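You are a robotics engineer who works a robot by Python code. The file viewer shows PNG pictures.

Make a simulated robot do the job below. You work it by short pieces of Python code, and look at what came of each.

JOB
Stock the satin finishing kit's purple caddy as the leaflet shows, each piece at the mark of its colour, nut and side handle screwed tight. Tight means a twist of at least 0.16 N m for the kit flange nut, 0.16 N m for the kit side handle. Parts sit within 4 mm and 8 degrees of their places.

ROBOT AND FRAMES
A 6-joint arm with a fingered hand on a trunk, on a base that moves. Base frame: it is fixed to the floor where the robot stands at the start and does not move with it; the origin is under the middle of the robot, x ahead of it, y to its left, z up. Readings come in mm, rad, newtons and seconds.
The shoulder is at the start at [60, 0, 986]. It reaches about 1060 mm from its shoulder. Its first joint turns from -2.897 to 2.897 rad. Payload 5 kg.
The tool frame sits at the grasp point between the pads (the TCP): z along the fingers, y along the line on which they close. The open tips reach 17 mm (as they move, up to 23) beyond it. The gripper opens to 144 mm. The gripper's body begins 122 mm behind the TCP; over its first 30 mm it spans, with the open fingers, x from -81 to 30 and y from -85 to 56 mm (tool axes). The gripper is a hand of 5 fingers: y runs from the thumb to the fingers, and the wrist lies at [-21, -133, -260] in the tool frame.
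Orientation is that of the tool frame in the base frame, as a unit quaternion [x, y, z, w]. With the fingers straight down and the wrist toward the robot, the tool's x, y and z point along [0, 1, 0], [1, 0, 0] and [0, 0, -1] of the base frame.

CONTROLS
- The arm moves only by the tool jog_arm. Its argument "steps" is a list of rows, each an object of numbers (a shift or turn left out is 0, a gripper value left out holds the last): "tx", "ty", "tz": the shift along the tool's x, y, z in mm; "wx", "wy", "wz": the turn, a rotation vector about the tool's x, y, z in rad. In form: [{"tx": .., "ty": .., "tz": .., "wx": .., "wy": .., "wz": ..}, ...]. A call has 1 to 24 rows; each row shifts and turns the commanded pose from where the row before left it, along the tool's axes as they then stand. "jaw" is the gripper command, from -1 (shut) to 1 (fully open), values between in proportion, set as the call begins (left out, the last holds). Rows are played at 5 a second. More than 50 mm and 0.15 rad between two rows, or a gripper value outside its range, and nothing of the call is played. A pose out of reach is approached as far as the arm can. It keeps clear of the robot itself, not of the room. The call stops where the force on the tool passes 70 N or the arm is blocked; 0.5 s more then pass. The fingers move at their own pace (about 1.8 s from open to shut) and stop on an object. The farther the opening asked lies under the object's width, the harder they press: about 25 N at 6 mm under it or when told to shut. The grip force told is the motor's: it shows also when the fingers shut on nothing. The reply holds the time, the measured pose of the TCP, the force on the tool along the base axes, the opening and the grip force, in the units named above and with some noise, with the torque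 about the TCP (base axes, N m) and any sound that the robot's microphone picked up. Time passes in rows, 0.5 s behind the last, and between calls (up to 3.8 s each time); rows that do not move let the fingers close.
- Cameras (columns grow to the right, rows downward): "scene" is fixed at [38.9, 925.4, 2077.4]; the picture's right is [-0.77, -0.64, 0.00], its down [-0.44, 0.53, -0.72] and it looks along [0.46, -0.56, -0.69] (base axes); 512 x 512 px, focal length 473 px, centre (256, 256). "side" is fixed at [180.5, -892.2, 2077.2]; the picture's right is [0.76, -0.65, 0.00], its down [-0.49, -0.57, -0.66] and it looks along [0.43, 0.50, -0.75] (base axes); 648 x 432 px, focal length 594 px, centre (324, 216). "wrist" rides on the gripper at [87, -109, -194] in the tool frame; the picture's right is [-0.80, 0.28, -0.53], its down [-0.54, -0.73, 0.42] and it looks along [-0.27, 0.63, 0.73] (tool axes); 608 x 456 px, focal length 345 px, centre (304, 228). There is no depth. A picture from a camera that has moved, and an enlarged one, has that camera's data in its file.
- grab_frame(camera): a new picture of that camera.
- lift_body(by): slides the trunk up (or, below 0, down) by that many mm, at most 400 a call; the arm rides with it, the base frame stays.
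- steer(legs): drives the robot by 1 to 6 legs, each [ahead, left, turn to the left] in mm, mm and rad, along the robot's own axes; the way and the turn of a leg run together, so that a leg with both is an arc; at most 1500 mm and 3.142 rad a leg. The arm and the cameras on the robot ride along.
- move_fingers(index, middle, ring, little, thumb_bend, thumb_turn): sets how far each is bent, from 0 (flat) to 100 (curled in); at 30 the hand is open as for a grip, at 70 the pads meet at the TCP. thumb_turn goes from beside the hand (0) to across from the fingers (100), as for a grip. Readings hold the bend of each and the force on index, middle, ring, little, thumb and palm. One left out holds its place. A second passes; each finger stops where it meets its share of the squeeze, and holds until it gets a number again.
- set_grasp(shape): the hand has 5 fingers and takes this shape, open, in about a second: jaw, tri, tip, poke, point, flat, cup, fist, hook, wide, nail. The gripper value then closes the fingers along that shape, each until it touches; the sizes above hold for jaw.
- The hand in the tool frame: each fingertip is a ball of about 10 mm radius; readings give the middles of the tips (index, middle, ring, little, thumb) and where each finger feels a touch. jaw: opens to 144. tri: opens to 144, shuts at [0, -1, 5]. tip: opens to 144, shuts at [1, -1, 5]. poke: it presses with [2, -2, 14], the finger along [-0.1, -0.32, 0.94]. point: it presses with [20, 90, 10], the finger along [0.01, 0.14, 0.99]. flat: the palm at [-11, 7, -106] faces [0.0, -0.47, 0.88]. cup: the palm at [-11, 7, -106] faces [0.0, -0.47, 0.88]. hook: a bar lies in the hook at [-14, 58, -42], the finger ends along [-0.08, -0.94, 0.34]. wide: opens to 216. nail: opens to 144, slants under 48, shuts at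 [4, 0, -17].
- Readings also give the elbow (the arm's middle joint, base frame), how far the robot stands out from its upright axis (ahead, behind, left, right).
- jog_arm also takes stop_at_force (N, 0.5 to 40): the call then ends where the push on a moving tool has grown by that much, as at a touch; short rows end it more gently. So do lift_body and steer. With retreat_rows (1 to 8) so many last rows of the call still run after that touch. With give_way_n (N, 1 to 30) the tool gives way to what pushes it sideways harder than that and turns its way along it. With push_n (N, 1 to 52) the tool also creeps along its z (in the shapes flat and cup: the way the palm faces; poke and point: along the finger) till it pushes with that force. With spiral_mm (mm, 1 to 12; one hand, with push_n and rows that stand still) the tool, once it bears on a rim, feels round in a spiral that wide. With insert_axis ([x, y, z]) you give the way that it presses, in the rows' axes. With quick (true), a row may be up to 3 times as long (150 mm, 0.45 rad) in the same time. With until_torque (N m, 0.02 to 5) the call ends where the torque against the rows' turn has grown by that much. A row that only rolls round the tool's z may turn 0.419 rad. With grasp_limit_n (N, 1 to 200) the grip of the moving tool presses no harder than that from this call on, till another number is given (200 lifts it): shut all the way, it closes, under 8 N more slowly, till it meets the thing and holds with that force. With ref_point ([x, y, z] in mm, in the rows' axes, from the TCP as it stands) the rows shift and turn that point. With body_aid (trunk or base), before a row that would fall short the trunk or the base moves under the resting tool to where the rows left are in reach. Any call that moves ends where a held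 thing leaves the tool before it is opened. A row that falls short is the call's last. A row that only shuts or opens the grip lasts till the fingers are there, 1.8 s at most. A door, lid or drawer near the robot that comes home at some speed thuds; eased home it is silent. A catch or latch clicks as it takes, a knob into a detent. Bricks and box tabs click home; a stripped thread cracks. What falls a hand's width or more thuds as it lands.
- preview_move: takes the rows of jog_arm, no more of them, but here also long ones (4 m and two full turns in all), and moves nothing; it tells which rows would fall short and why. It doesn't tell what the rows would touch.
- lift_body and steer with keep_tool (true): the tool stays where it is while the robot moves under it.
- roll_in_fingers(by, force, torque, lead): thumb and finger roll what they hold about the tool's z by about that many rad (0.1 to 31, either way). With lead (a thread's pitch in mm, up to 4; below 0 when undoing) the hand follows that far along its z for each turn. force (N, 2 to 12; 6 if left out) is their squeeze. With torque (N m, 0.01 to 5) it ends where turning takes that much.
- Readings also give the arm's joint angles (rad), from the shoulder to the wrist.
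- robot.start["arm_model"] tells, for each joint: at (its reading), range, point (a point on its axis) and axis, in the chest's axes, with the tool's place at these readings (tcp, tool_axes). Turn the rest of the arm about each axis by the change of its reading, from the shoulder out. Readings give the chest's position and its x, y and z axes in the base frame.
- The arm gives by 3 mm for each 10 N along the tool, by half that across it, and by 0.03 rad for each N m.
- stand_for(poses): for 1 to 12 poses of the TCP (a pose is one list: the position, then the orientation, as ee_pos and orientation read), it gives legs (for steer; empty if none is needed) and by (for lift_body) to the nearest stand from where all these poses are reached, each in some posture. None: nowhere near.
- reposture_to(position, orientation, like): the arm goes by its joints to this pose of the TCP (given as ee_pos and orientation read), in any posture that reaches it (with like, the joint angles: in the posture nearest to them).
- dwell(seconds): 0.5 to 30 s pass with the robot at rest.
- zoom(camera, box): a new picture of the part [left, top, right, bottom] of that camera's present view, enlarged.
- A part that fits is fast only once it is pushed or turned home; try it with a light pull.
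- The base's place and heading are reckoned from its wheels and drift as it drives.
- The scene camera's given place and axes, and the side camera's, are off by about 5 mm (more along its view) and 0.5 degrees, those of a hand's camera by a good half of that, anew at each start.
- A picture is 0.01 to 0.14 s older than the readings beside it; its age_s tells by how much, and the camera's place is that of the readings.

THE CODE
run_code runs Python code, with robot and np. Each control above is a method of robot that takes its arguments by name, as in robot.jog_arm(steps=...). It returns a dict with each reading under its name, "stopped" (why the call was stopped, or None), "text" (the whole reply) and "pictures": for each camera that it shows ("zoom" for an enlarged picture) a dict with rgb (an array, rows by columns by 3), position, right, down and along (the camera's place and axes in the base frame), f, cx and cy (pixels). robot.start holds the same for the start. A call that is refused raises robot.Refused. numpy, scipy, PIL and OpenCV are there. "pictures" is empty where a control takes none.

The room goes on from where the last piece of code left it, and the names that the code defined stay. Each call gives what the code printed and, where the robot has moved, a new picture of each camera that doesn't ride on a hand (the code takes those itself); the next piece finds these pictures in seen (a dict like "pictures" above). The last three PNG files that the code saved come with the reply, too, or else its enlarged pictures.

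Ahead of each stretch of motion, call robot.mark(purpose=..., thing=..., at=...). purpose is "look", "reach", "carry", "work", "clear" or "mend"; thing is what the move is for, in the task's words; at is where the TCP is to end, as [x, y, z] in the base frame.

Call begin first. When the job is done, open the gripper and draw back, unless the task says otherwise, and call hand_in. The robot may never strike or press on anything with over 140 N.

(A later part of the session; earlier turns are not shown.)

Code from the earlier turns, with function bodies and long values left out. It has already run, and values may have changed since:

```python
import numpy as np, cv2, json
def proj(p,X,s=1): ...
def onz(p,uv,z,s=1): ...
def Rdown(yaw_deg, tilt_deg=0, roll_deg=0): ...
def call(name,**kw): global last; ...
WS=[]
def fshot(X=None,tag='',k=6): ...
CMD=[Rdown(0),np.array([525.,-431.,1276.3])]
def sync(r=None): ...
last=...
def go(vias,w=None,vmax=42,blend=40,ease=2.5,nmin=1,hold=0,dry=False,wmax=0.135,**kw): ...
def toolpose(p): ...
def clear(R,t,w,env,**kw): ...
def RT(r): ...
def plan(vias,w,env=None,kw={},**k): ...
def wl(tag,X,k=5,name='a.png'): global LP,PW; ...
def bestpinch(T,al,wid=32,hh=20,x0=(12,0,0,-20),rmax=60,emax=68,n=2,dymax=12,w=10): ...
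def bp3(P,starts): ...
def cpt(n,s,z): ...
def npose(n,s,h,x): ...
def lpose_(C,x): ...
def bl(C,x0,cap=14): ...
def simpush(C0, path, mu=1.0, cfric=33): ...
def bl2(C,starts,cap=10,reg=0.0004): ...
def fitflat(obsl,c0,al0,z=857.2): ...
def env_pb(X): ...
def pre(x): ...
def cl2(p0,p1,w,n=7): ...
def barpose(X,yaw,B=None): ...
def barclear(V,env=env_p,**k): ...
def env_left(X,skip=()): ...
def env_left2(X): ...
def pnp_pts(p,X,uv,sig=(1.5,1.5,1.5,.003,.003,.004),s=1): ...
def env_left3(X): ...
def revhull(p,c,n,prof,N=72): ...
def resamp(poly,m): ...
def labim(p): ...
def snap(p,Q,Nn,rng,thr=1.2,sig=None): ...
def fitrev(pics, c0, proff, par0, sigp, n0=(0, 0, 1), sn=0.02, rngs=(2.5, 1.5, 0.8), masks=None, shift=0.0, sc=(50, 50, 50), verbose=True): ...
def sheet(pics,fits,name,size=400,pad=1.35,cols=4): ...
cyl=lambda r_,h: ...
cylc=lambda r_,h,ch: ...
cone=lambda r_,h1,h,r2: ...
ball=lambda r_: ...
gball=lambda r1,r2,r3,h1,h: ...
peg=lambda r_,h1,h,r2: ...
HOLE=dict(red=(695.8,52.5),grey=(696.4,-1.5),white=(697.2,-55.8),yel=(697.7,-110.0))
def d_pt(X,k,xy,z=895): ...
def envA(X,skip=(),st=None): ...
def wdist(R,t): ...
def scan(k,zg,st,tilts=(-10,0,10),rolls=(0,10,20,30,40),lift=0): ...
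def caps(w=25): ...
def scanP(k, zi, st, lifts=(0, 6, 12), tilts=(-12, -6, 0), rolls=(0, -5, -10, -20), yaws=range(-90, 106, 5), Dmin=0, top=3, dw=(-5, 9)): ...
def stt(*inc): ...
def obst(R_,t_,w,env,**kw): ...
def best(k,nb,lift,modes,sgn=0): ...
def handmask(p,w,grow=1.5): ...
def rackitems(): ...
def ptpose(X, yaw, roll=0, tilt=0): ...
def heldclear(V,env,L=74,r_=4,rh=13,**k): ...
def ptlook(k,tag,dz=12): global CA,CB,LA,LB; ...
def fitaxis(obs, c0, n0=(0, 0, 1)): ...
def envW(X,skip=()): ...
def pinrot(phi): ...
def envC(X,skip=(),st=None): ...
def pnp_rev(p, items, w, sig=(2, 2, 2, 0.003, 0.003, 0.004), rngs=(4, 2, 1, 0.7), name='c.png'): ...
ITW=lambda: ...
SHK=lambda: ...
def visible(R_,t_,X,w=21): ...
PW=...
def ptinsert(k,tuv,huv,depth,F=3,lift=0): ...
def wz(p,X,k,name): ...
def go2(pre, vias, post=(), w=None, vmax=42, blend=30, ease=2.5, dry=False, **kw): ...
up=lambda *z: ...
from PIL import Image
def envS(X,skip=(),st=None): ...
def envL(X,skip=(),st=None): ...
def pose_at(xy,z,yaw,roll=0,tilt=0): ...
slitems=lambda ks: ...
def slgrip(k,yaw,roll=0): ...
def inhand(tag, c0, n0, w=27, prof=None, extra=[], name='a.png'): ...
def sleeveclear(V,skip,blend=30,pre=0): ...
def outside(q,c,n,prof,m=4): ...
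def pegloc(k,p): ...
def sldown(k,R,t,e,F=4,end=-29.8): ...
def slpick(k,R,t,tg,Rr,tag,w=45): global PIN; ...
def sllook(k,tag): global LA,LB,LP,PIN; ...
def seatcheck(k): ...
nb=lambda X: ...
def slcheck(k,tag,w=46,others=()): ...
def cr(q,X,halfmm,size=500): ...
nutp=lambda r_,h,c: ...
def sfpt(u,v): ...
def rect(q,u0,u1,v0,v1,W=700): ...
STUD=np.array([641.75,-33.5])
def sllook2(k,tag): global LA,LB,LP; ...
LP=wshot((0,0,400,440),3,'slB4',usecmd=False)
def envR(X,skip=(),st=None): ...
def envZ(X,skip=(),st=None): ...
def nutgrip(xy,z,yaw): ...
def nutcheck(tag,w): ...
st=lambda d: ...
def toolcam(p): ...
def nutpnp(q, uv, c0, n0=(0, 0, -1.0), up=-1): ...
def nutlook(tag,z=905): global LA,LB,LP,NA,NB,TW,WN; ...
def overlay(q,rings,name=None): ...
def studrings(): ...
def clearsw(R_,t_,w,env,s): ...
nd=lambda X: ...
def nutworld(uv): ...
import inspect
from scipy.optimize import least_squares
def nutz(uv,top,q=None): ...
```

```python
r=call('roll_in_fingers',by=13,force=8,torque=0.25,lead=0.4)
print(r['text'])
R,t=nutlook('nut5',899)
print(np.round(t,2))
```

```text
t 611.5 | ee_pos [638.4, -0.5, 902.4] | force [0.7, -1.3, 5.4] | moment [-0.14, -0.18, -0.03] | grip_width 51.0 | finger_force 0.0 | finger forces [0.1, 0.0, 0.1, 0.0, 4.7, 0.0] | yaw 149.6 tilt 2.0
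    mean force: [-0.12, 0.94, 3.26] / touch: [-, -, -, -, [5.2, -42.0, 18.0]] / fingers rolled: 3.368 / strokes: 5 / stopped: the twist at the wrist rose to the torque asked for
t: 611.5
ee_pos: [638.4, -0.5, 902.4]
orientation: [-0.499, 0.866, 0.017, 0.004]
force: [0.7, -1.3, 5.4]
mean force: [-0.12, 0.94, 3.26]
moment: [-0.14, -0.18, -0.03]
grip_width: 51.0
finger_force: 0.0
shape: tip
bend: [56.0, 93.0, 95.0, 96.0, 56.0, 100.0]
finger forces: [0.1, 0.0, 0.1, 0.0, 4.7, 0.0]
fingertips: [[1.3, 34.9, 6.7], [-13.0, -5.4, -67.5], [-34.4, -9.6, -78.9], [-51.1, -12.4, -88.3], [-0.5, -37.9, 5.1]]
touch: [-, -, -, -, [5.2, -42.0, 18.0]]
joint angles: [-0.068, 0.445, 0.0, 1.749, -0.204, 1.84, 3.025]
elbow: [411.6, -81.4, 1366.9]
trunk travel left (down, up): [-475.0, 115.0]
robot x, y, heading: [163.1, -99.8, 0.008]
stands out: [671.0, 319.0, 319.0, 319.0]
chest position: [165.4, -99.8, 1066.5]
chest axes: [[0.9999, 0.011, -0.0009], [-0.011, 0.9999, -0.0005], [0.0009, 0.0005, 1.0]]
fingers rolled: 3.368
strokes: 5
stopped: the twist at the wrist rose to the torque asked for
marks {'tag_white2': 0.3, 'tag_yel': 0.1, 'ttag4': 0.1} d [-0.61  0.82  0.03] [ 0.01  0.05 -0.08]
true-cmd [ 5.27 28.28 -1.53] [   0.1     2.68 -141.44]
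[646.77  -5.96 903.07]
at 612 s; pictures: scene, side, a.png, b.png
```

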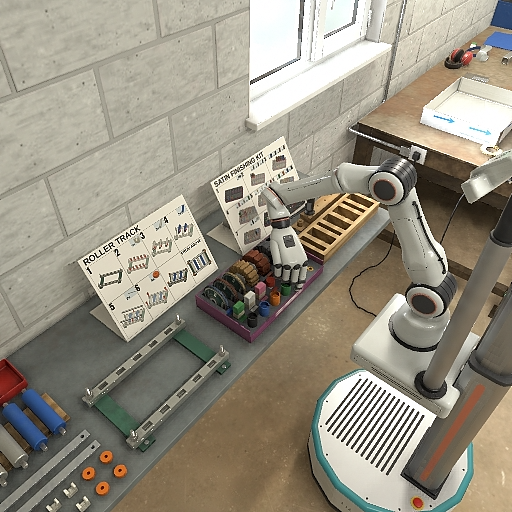

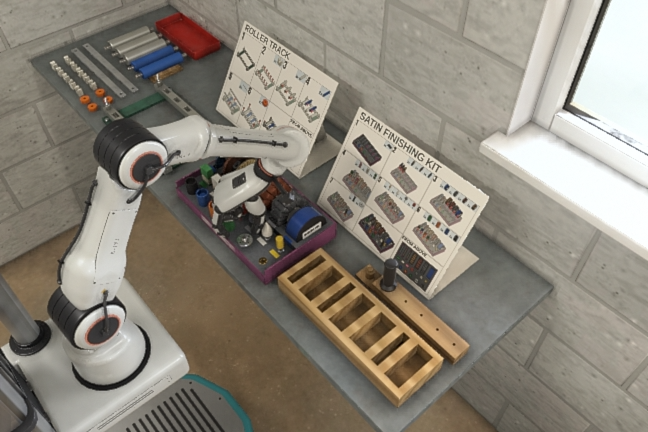

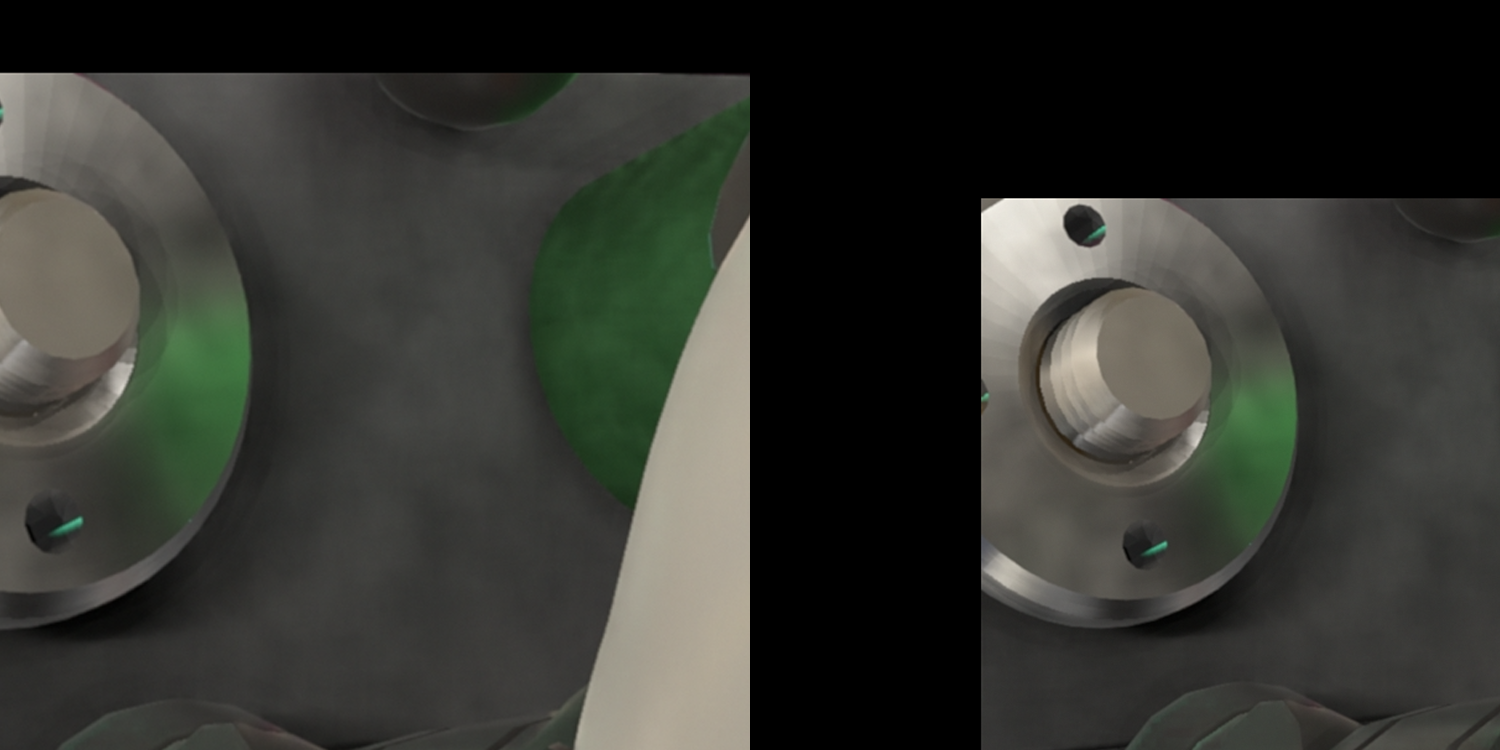

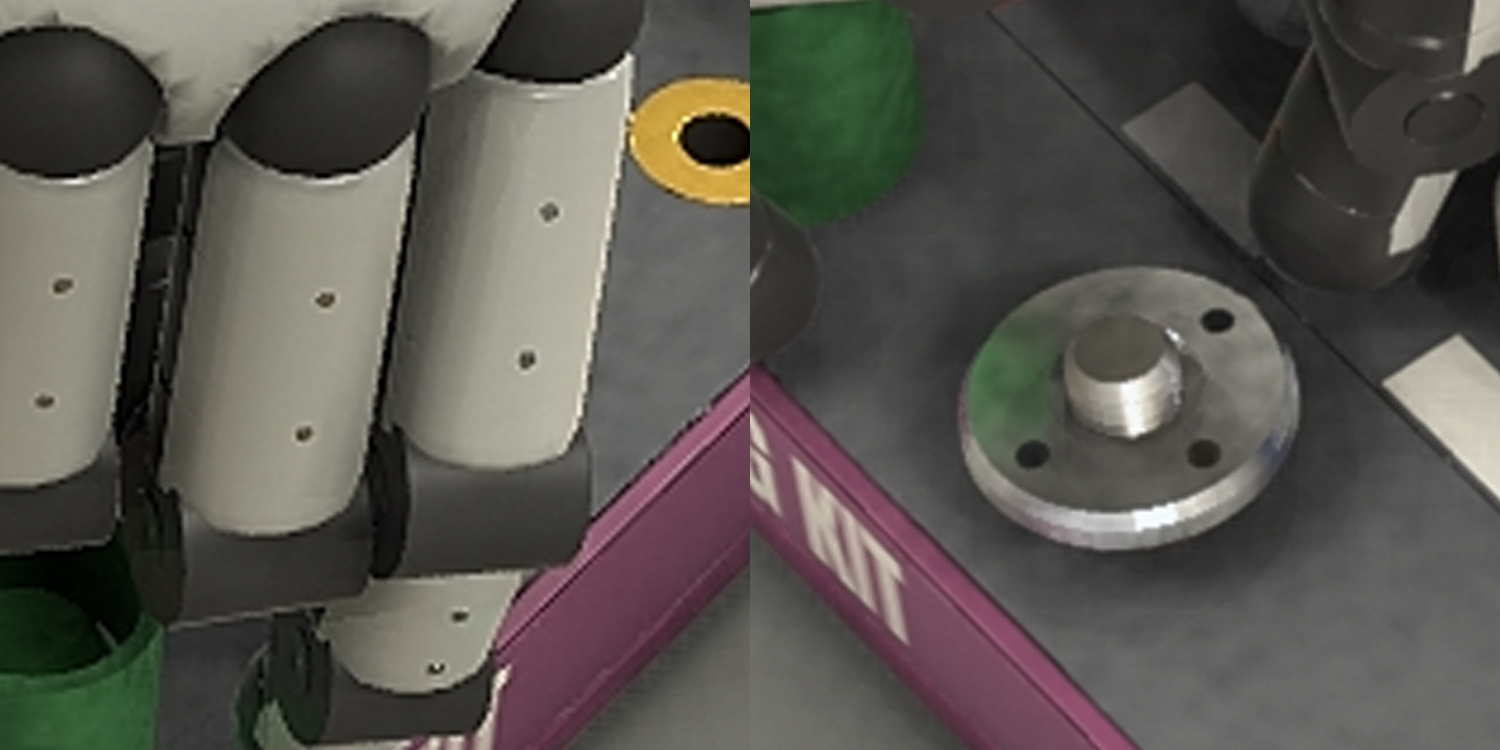

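```python
a,b=fshot(np.array([680,-30,900.]),k=4)
Image.fromarray(a['rgb']).resize((1000,1000)).save('a.png')
Image.fromarray(b['rgb']).resize((1500,1000)).save('b.png')
p=robot.grab_frame(camera='wrist')['pictures']['wrist']
Image.fromarray(p['rgb']).resize((1216,912),Image.LANCZOS).save('c.png')
print(a['rgb'].shape,b['rgb'].shape)
```

```text
(512, 512, 3) (432, 648, 3)
at 612 s; pictures: a.png, b.png, c.png
```

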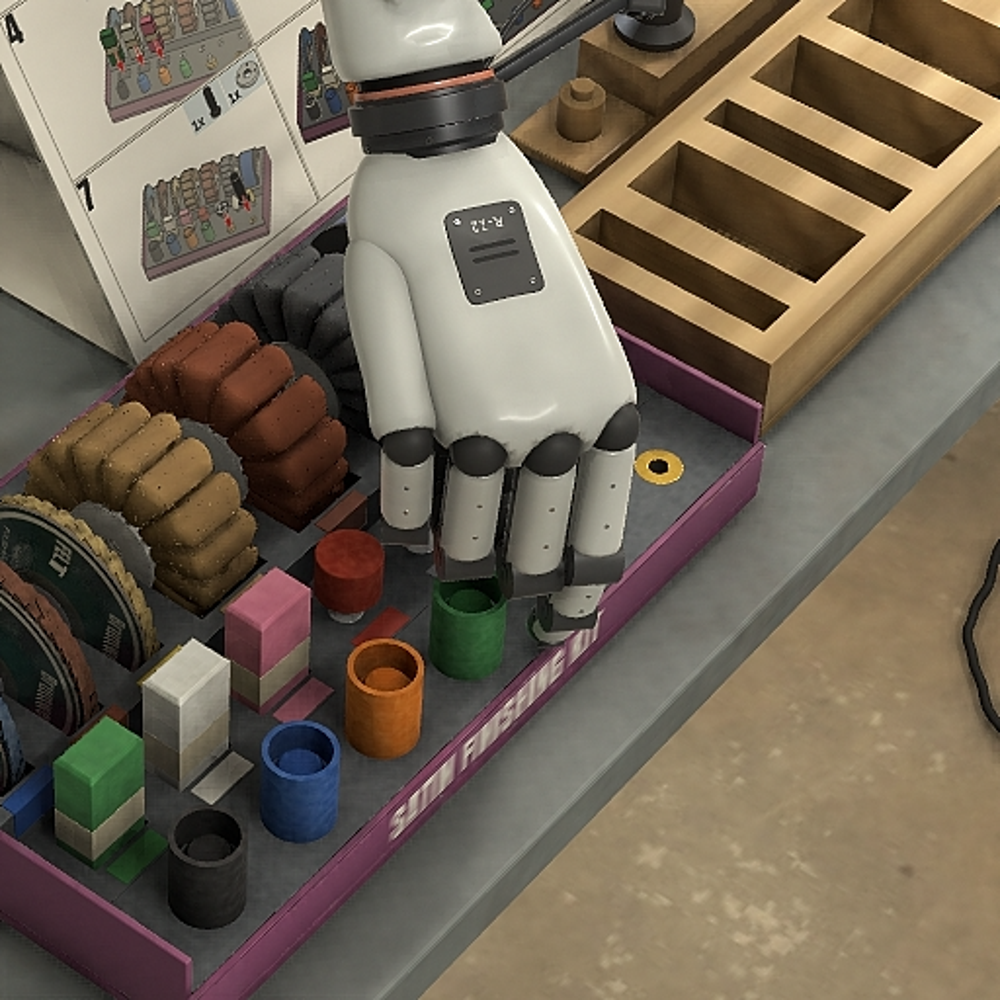

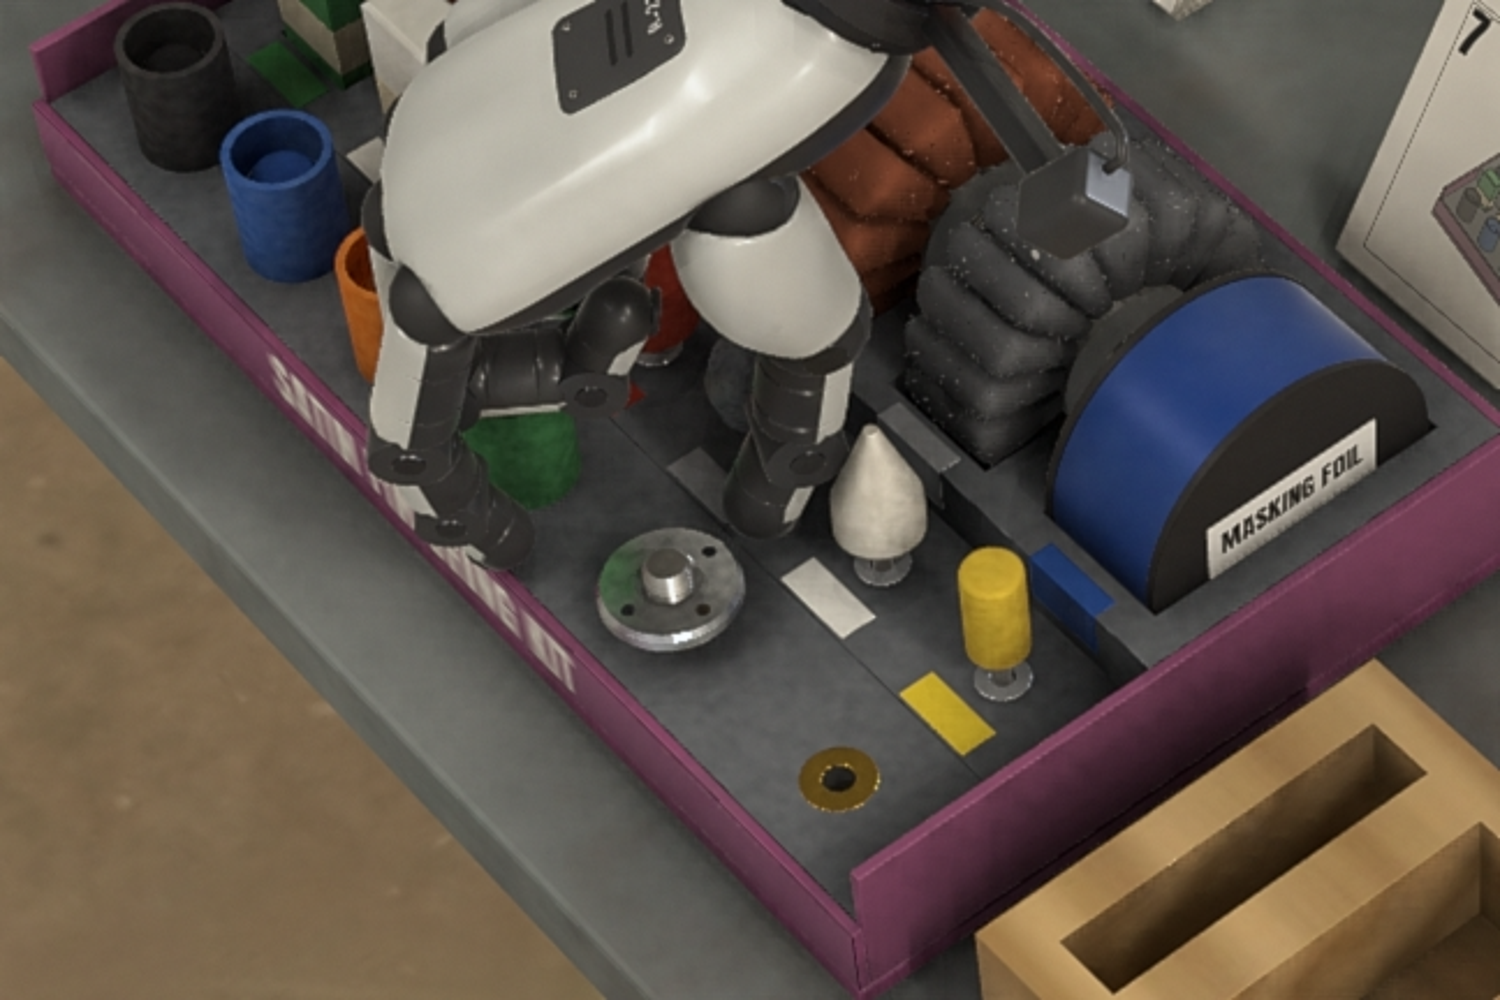

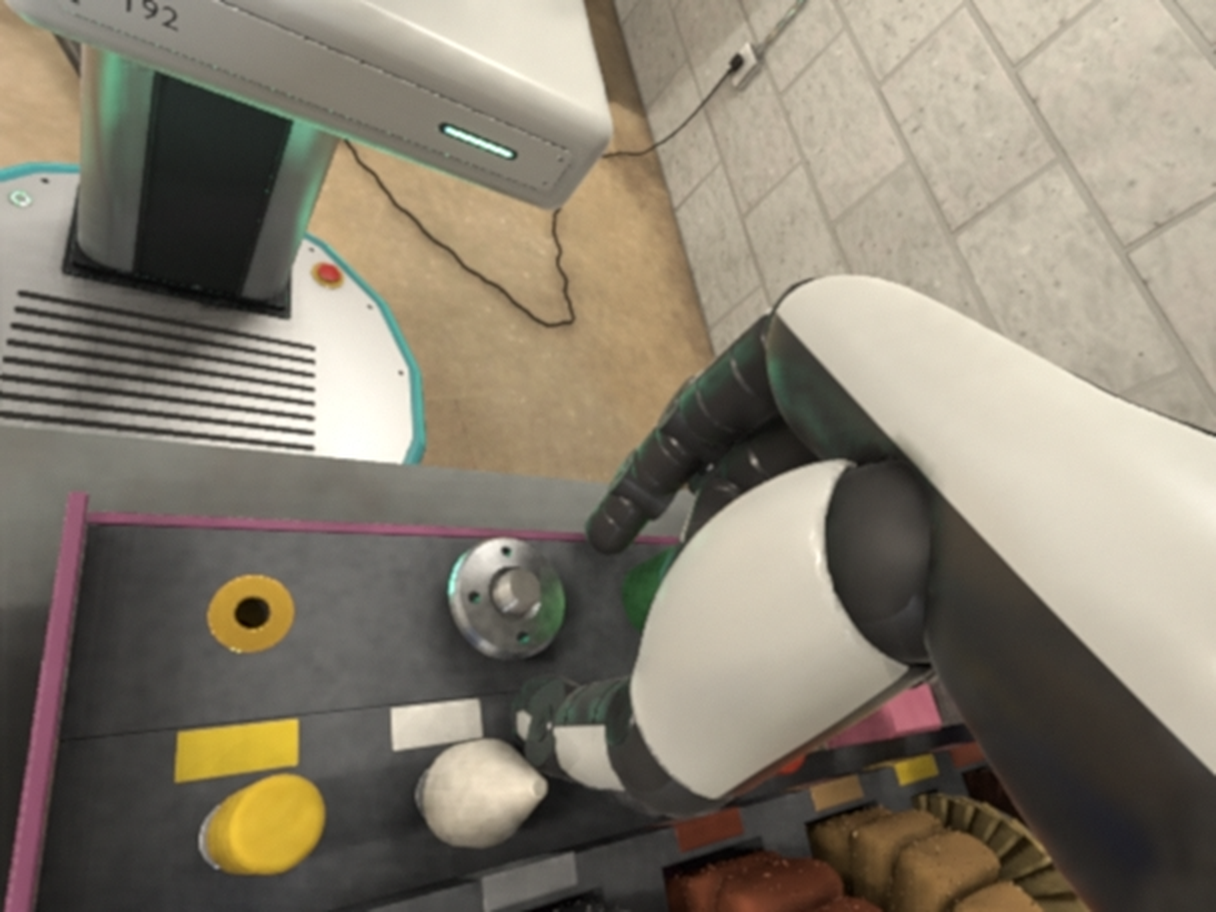

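```python
print(NB['rgb'].shape)
nutz([(467,320),(455,453),(282,454)],(368,349),NB)
Xn=np.r_[STUD[:2],895.]
wl('nut6',Xn,k=6,name='a.png')
```

```text
(750, 750, 3)
stud top at [641.49 -33.35 903.8 ]
foot z 890.34 middle hole angle -84.8 [-0.6 -0.5 -1.2 -0.1 -0.3  0.9]
marks {'tag_white2': 0.2, 'tag_yel': 0.1, 'ttag4': 0.1} d [-0.63  0.79  0.01] [ 0.01  0.05 -0.08]
true-cmd [ 5.27 28.26 -1.55] [   0.1     2.68 -141.44]
at 612 s; pictures: a.png
```

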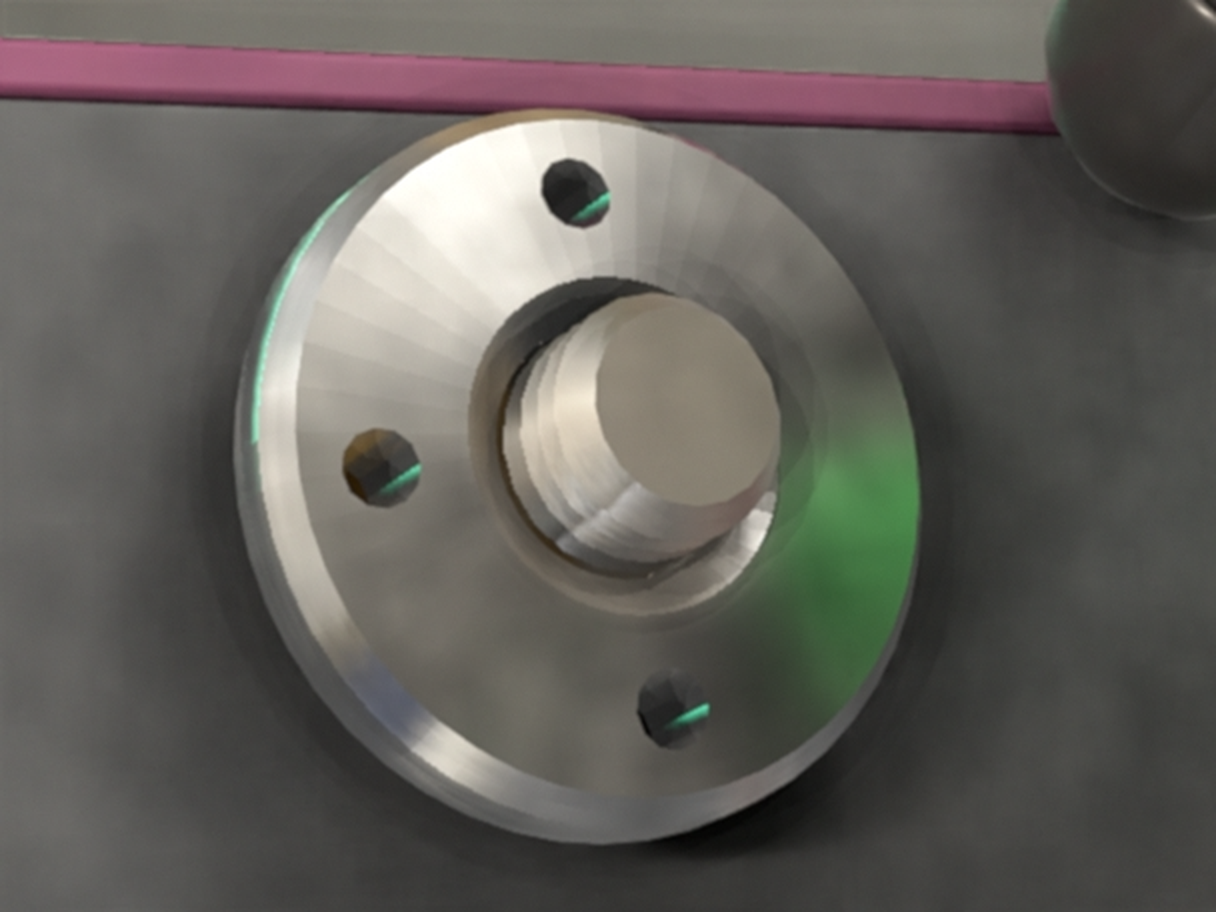

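```python
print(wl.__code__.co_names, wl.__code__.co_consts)
print(robot.start['arm_model'])
```

```text
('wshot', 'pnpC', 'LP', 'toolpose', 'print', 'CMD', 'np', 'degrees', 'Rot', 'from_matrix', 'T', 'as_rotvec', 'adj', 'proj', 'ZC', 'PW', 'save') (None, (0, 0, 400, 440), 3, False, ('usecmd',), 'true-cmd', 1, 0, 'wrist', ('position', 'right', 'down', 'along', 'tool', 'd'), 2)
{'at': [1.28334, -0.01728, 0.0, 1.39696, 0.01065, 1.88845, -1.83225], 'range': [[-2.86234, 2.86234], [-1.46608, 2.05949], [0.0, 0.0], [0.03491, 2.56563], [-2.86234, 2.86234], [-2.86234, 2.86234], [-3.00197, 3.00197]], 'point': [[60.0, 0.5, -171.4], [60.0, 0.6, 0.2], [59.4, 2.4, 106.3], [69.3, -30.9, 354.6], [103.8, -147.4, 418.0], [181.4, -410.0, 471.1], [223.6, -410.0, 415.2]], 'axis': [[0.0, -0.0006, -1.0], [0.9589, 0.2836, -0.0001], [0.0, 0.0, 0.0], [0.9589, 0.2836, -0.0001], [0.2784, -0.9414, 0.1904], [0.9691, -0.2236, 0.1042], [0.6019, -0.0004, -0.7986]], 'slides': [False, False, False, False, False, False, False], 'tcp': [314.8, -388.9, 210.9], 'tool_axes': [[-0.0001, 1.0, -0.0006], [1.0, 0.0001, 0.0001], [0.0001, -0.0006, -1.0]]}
at 612 s; pictures: none, as the robot has not moved
```

```python
print(PW['rgb'].shape)
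nutz([(576/2,192/2),(381/2,467/2),(673/2,708/2)],(688/2,399/2),PW)
R,t=toolpose(LP); print(np.round(t,2),np.round(R,3))
print(clear(R,t,51,envZ))
# finger positions in world
for nm,f in zip('index middle ring little thumb'.split(),r['fingertips']): print(nm,np.round(t+R@(np.array(f)+[0,0,2]),1))
print(HOLE)
print(type(envZ), len(envZ), [e[0] if isinstance(e,(tuple,list)) else e for e in envZ])
```

```text
(456, 608, 3)
stud top at [641.22 -33.12 903.8 ]
foot z 889.53 middle hole angle -84.9 [-1.7 -1.4 -0.6 -1.1 -0.5 -1.8]
[646.77  -5.98 903.05] [[-0.51 -0.86 -0.01]
 [-0.86  0.51  0.03]
 [-0.02  0.03 -1.  ]]
(np.float64(1.4064969009567516), 'pt_grey', 3)
index [615.9  10.9 895.2]
middle [658.7   0.2 968.7]
ring [673.3  16.2 980.5]
little [684.3  28.8 990.2]
thumb [679.6 -24.5 895. ]
{'red': (695.8, 52.5), 'grey': (696.4, -1.5), 'white': (697.2, -55.8), 'yel': (697.7, -110.0)}
Traceback (most recent call last):
  File "code331", line 8, in <module>
    print(type(envZ), len(envZ), [e[0] if isinstance(e,(tuple,list)) else e for e in envZ])
                      ~~~^^^^^^
TypeError: object of type 'function' has no len()
at 612 s; pictures: none, as the robot has not moved
```

```python
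pv=robot.preview_move(steps=[{'tz':-5.0}])
print(pv['text'])
Rm,tm=RT(r); print('RT',np.round(tm,1))
from scipy.spatial.transform import Rotation as Rot
Rq=Rot.from_quat(r['orientation']).as_matrix()
for f in r['fingertips']: print(np.round(np.array(r['ee_pos'])+Rq@(np.array(f)+[0,0,-5]),1))
print(last['text'][:200])
for yaw in list(range(-40,-200,-10)):
    tt,RR=nutgrip(STUD[:2],903,yaw)
    print(yaw,np.round(tt,1),[(round(float(c[0]),1),c[1]) for c in (clear(RR,tt,35,envZ),clear(RR,tt,46,envZ))])
```

```text
every row is in reach
fingertips at the last pose, as now bent (base frame): [[606.0, 17.0, 901.0], [649.0, 6.0, 973.0], [665.0, 23.0, 985.0], [674.0, 35.0, 995.0], [670.0, -18.0, 899.0]]
RT [645.6  -8.  902.4]
[607.5  15.9 901.6]
[650.3   5.6 975. ]
[664.8  21.6 986.8]
[675.7  34.4 996.5]
[671.4 -19.1 901.3]
t: 611.5
ee_pos: [638.4, -0.5, 902.4]
orientation: [-0.499, 0.866, 0.017, 0.004]
force: [0.7, -1.3, 5.4]
mean force: [-0.12, 0.94, 3.26]
moment: [-0.14, -0.18, -0.03]
grip_width: 51.0
finger_force: 0.
-40 [642.7 -34.3 910. ] [(0.4, 'pt_white'), (-2.4, 'pt_white')]
-50 [642.5 -34.4 910. ] [(6.1, 'pt_white'), (4.6, 'pt_white')]
-60 [642.4 -34.5 910. ] [(9.9, 'stud'), (10.5, 'front')]
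-70 [642.2 -34.6 910. ] [(8.3, 'peg_green'), (5.6, 'peg_green')]
-80 [642.  -34.7 910. ] [(5.2, 'peg_green'), (1.9, 'peg_green')]
-90 [641.8 -34.7 910. ] [(4.3, 'peg_green'), (0.8, 'peg_green')]
-100 [641.5 -34.7 910. ] [(5.6, 'peg_green'), (2.4, 'peg_green')]
-110 [641.3 -34.6 910. ] [(9.0, 'peg_green'), (6.4, 'peg_green')]
-120 [641.2 -34.5 910. ] [(9.9, 'stud'), (8.4, 'pt_grey')]
-130 [641.  -34.4 910. ] [(6.0, 'pt_grey'), (3.0, 'pt_grey')]
-140 [640.8 -34.3 910. ] [(2.9, 'pt_grey'), (-0.8, 'pt_grey')]
-150 [640.7 -34.1 910. ] [(1.9, 'pt_grey'), (-2.2, 'pt_grey')]
-160 [640.6 -33.9 910. ] [(3.1, 'pt_grey'), (-0.6, 'pt_grey')]
-170 [640.6 -33.7 910. ] [(6.3, 'pt_grey'), (3.3, 'pt_grey')]
-180 [640.6 -33.5 910. ] [(5.7, 'pt_white'), (3.6, 'pt_white')]
-190 [640.6 -33.3 910. ] [(1.6, 'pt_white'), (-1.2, 'pt_white')]
at 612 s; pictures: scene, side
```

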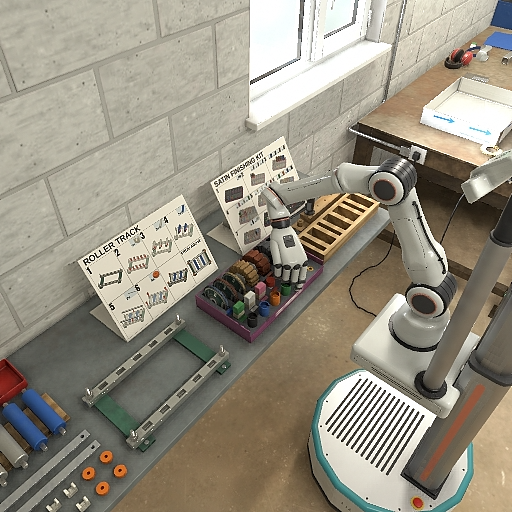

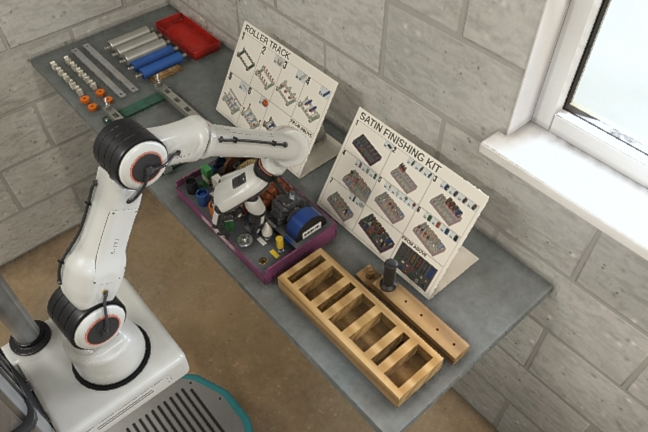

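```python
sync(r); print(np.round(CMD[1],1))
CMD[0],CMD[1]=R.copy(),t+np.array([-1.3,1.0,-1.5])
Rn=Rdown(-110); tn=np.array([STUD[0],STUD[1],919.])-Rn@np.array([0,-1.2,0])
V=[(t+[0,0,40],R),(np.r_[tn[:2]+[1,8],950],Rdown(-150)),(np.r_[tn[:2],940],Rn),(tn,Rn)]
print(plan(V,48,envZ,blend=20))
print(go(V,dry=True,blend=20)[0].__len__())
```

```text
[645.6  -8.  902.4]
clear [1, 2, 11, 10, 10, 9, 9, 10, 12, 14, 14, 14, 15, 17, 17, 12, 9] min 0.8 pt_grey th0
0.8127201179260535
16 rows; every row is in reach
fingertips at the last pose, as now bent (base frame): [[623.0, -62.0, 912.0], [624.0, -21.0, 985.0], [604.0, -8.0, 997.0], [590.0, -1.0, 1006.0], [646.0, 7.0, 913.0]]
16
at 612 s; pictures: scene, side
```

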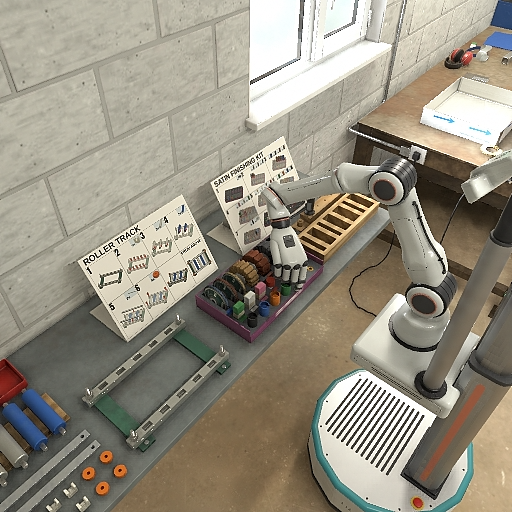

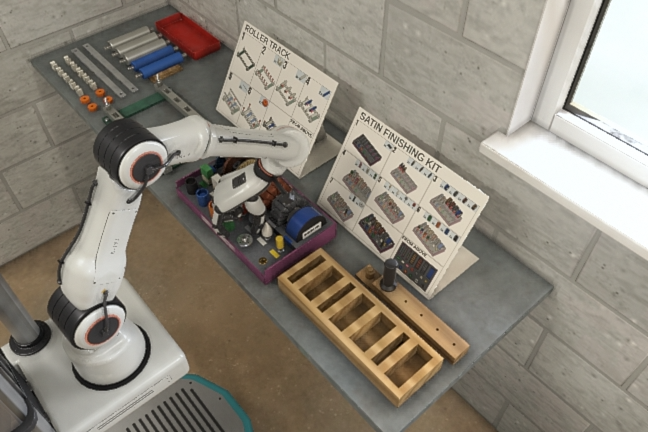

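```python
robot.mark(purpose='mend',thing='kit flange nut',at=[float(x) for x in np.round(tn)])
V=[(t+[-5,-1,22],R),(t+[-5,-5,44],Rdown(-200)),(np.r_[tn[:2]+[1,8],950],Rdown(-155)),(np.r_[tn[:2],938],Rn),(tn,Rn)]
print(plan(V,48,envZ,blend=20))
r=go(V,w=48,blend=20)
R,t=nutlook('nut7',897)
print(np.round(t,2))
a,b=fshot(np.array([680,-30,900.]),k=5)
Image.fromarray(np.hstack([np.array(Image.fromarray(a['rgb']).resize((800,800))),np.array(Image.fromarray(b['rgb']).resize((1200,800)))[:,50:1150]])).save('c.png')
```

```text
clear [1, 4, 10, 15, 14, 13, 13, 13, 14, 14, 13, 13, 14, 16, 16, 12, 9] min 0.8 pt_grey th0
0.8127201179260535
t 615.1 | ee_pos [634.7, -29.6, 917.7] | force [1.1, 0.0, -0.4] | moment [0.02, -0.02, 0.01] | grip_width 48.9 | finger_force 0.1 | finger forces [0.1, 0.0, 0.0, 0.0, 0.0, 0.0] | yaw -110.0 tilt 0.3
    meas-cmd [ 0.41 -2.49 -1.3 ] [-0.07  0.25 -0.04]
marks {'tag_yel': 0.1, 'ttag5': 0.1, 'rk_brL': 0.1, 'rk_brR': 0.1, 'rk_reL': 0.2, 'rk_reR': 0.3, 'rk_blL': 0.3, 'rk_blR': 0.3, 'rk_taL': 0.1, 'rk_taR': 0.2, 'rk_roL': 0.2, 'rb_reL': 0.1, 'rb_reR': 0.1, 'rb_blL': 0.2} d [ 0.33  0.43 -0.27] [ 0.08  0.09 -0.18]
true-cmd [ 1.19 -0.22 -1.07] [ 0.1   0.39 -0.12]
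[642.53 -34.85 917.93]
at 615 s; pictures: scene, side, a.png, b.png, c.png
```

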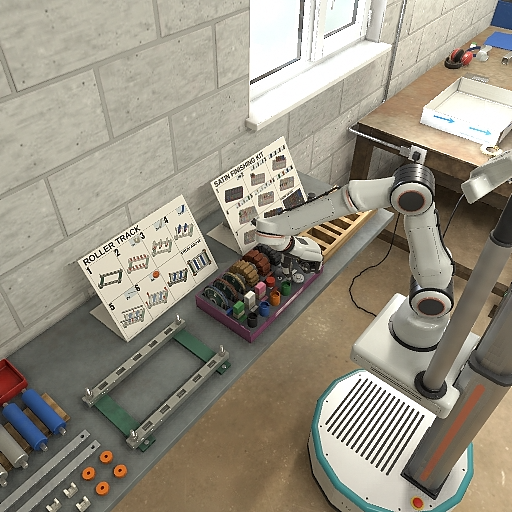

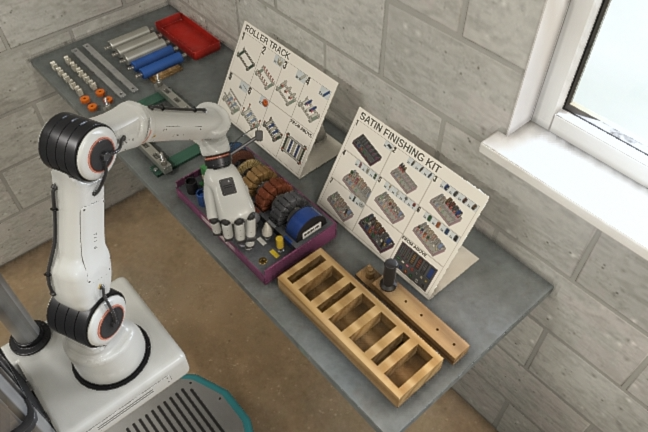

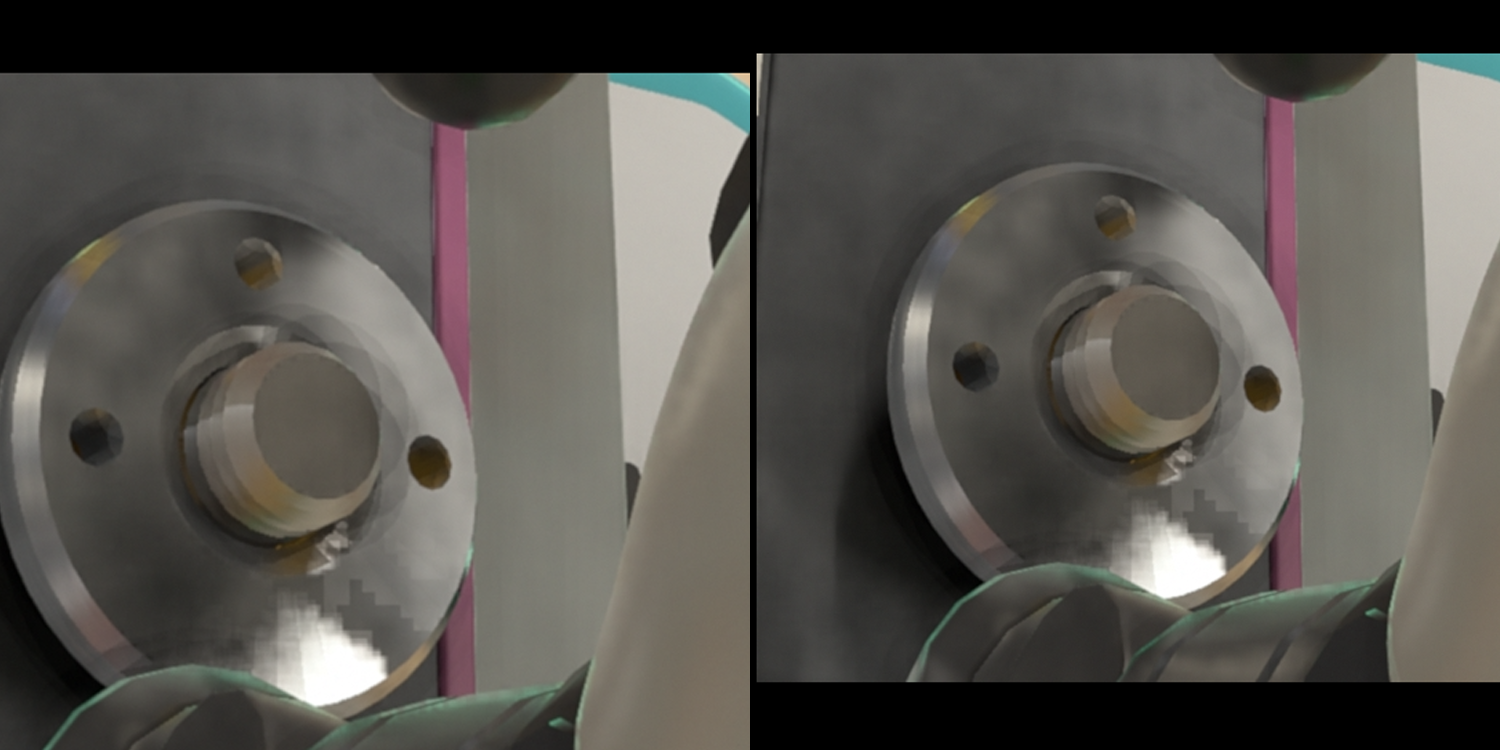

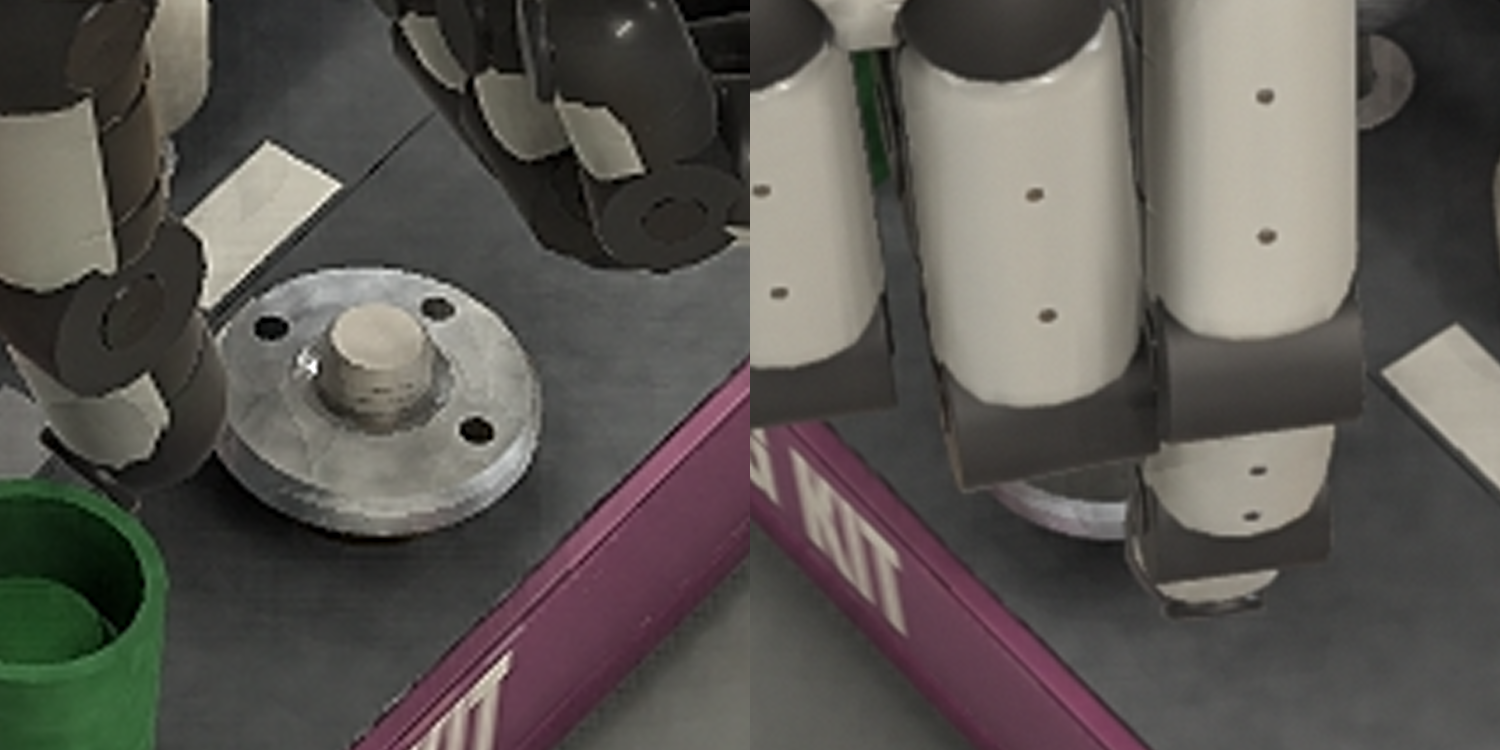

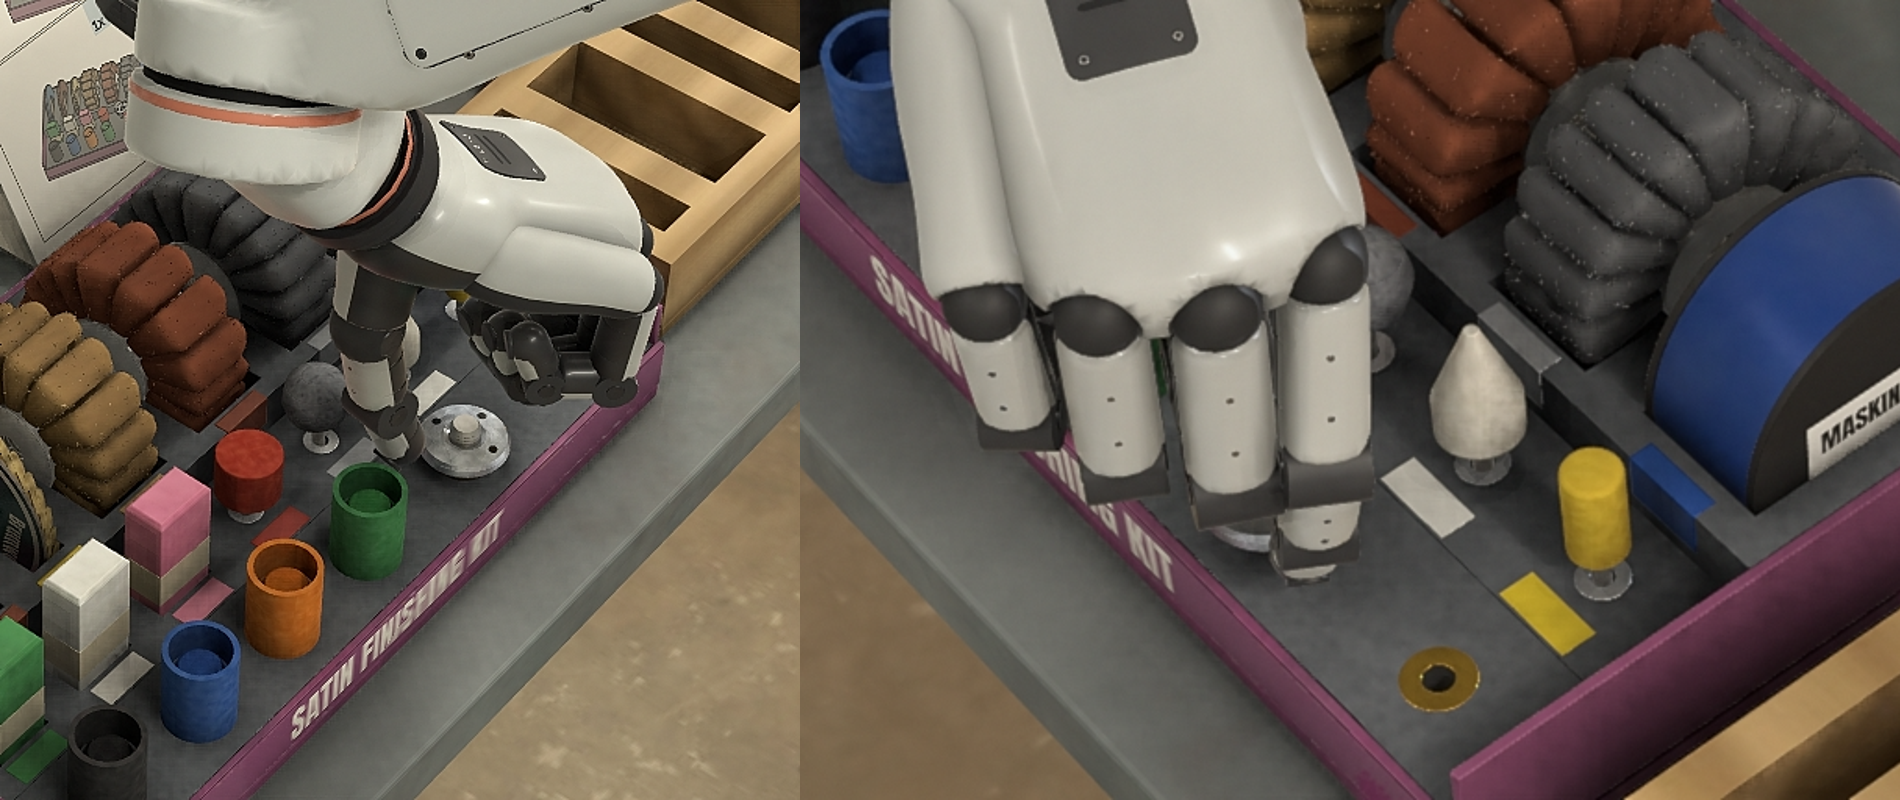

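```python
nutz([(225,366),(365,216),(512,388)],(415,357))
CMD[0],CMD[1]=R.copy(),t.copy()
Rn=Rdown(-109); tn=np.array([STUD[0]-0.1,STUD[1]+0.2,902.3])-Rn@np.array([0.2,-1.0,0])
print(np.round(tn,2))
robot.mark(purpose='reach',thing='kit flange nut',at=[float(x) for x in np.round(tn)])
r=go([(tn+[0,0,6],Rn),(tn,Rn)],w=46,blend=4,vmax=8,stop_at_force=3)
print(r['stopped'],r.get('touch'),r['fingertips'][0],r['fingertips'][4])
R,t=nutlook('nut8',895)
print(np.round(t,2))
```

```text
stud top at [641.62 -33.42 903.8 ]
foot z 890.00 middle hole angle -85.3 [0.2 0.5 0.2 1.3 0.7 0.2]
[641.14 -34.18 902.3 ]
t 616.2 | ee_pos [632.6, -28.2, 901.3] | force [-1.4, 0.3, -0.9] | moment [0.05, 0.01, -0.01] | grip_width 46.5 | finger_force 0.0 | finger forces [0.0, 0.0, 0.1, 0.0, 0.0, 0.1] | yaw -108.5 tilt 0.3
    meas-cmd [-1.48 -1.52 -1.  ] [ 0.21 -0.15  0.46]
None None [0.2, 32.0, 4.6] [-0.2, -33.7, 3.8]
marks {'tag_yel': 0.1, 'ttag5': 0.1, 'rk_brL': 0.1, 'rk_brR': 0.1, 'rk_reL': 0.2, 'rk_reR': 0.3, 'rk_blL': 0.3, 'rk_blR': 0.2, 'rk_taL': 0.1, 'rk_taR': 0.0, 'rb_reL': 0.1, 'rb_reR': 0.1} d [0.75 0.22 0.51] [ 0.06  0.06 -0.14]
true-cmd [-0.69 -0.48  0.  ] [ 0.26 -0.    0.33]
[640.45 -34.66 902.3 ]
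at 616 s; pictures: scene, side, a.png, b.png
```

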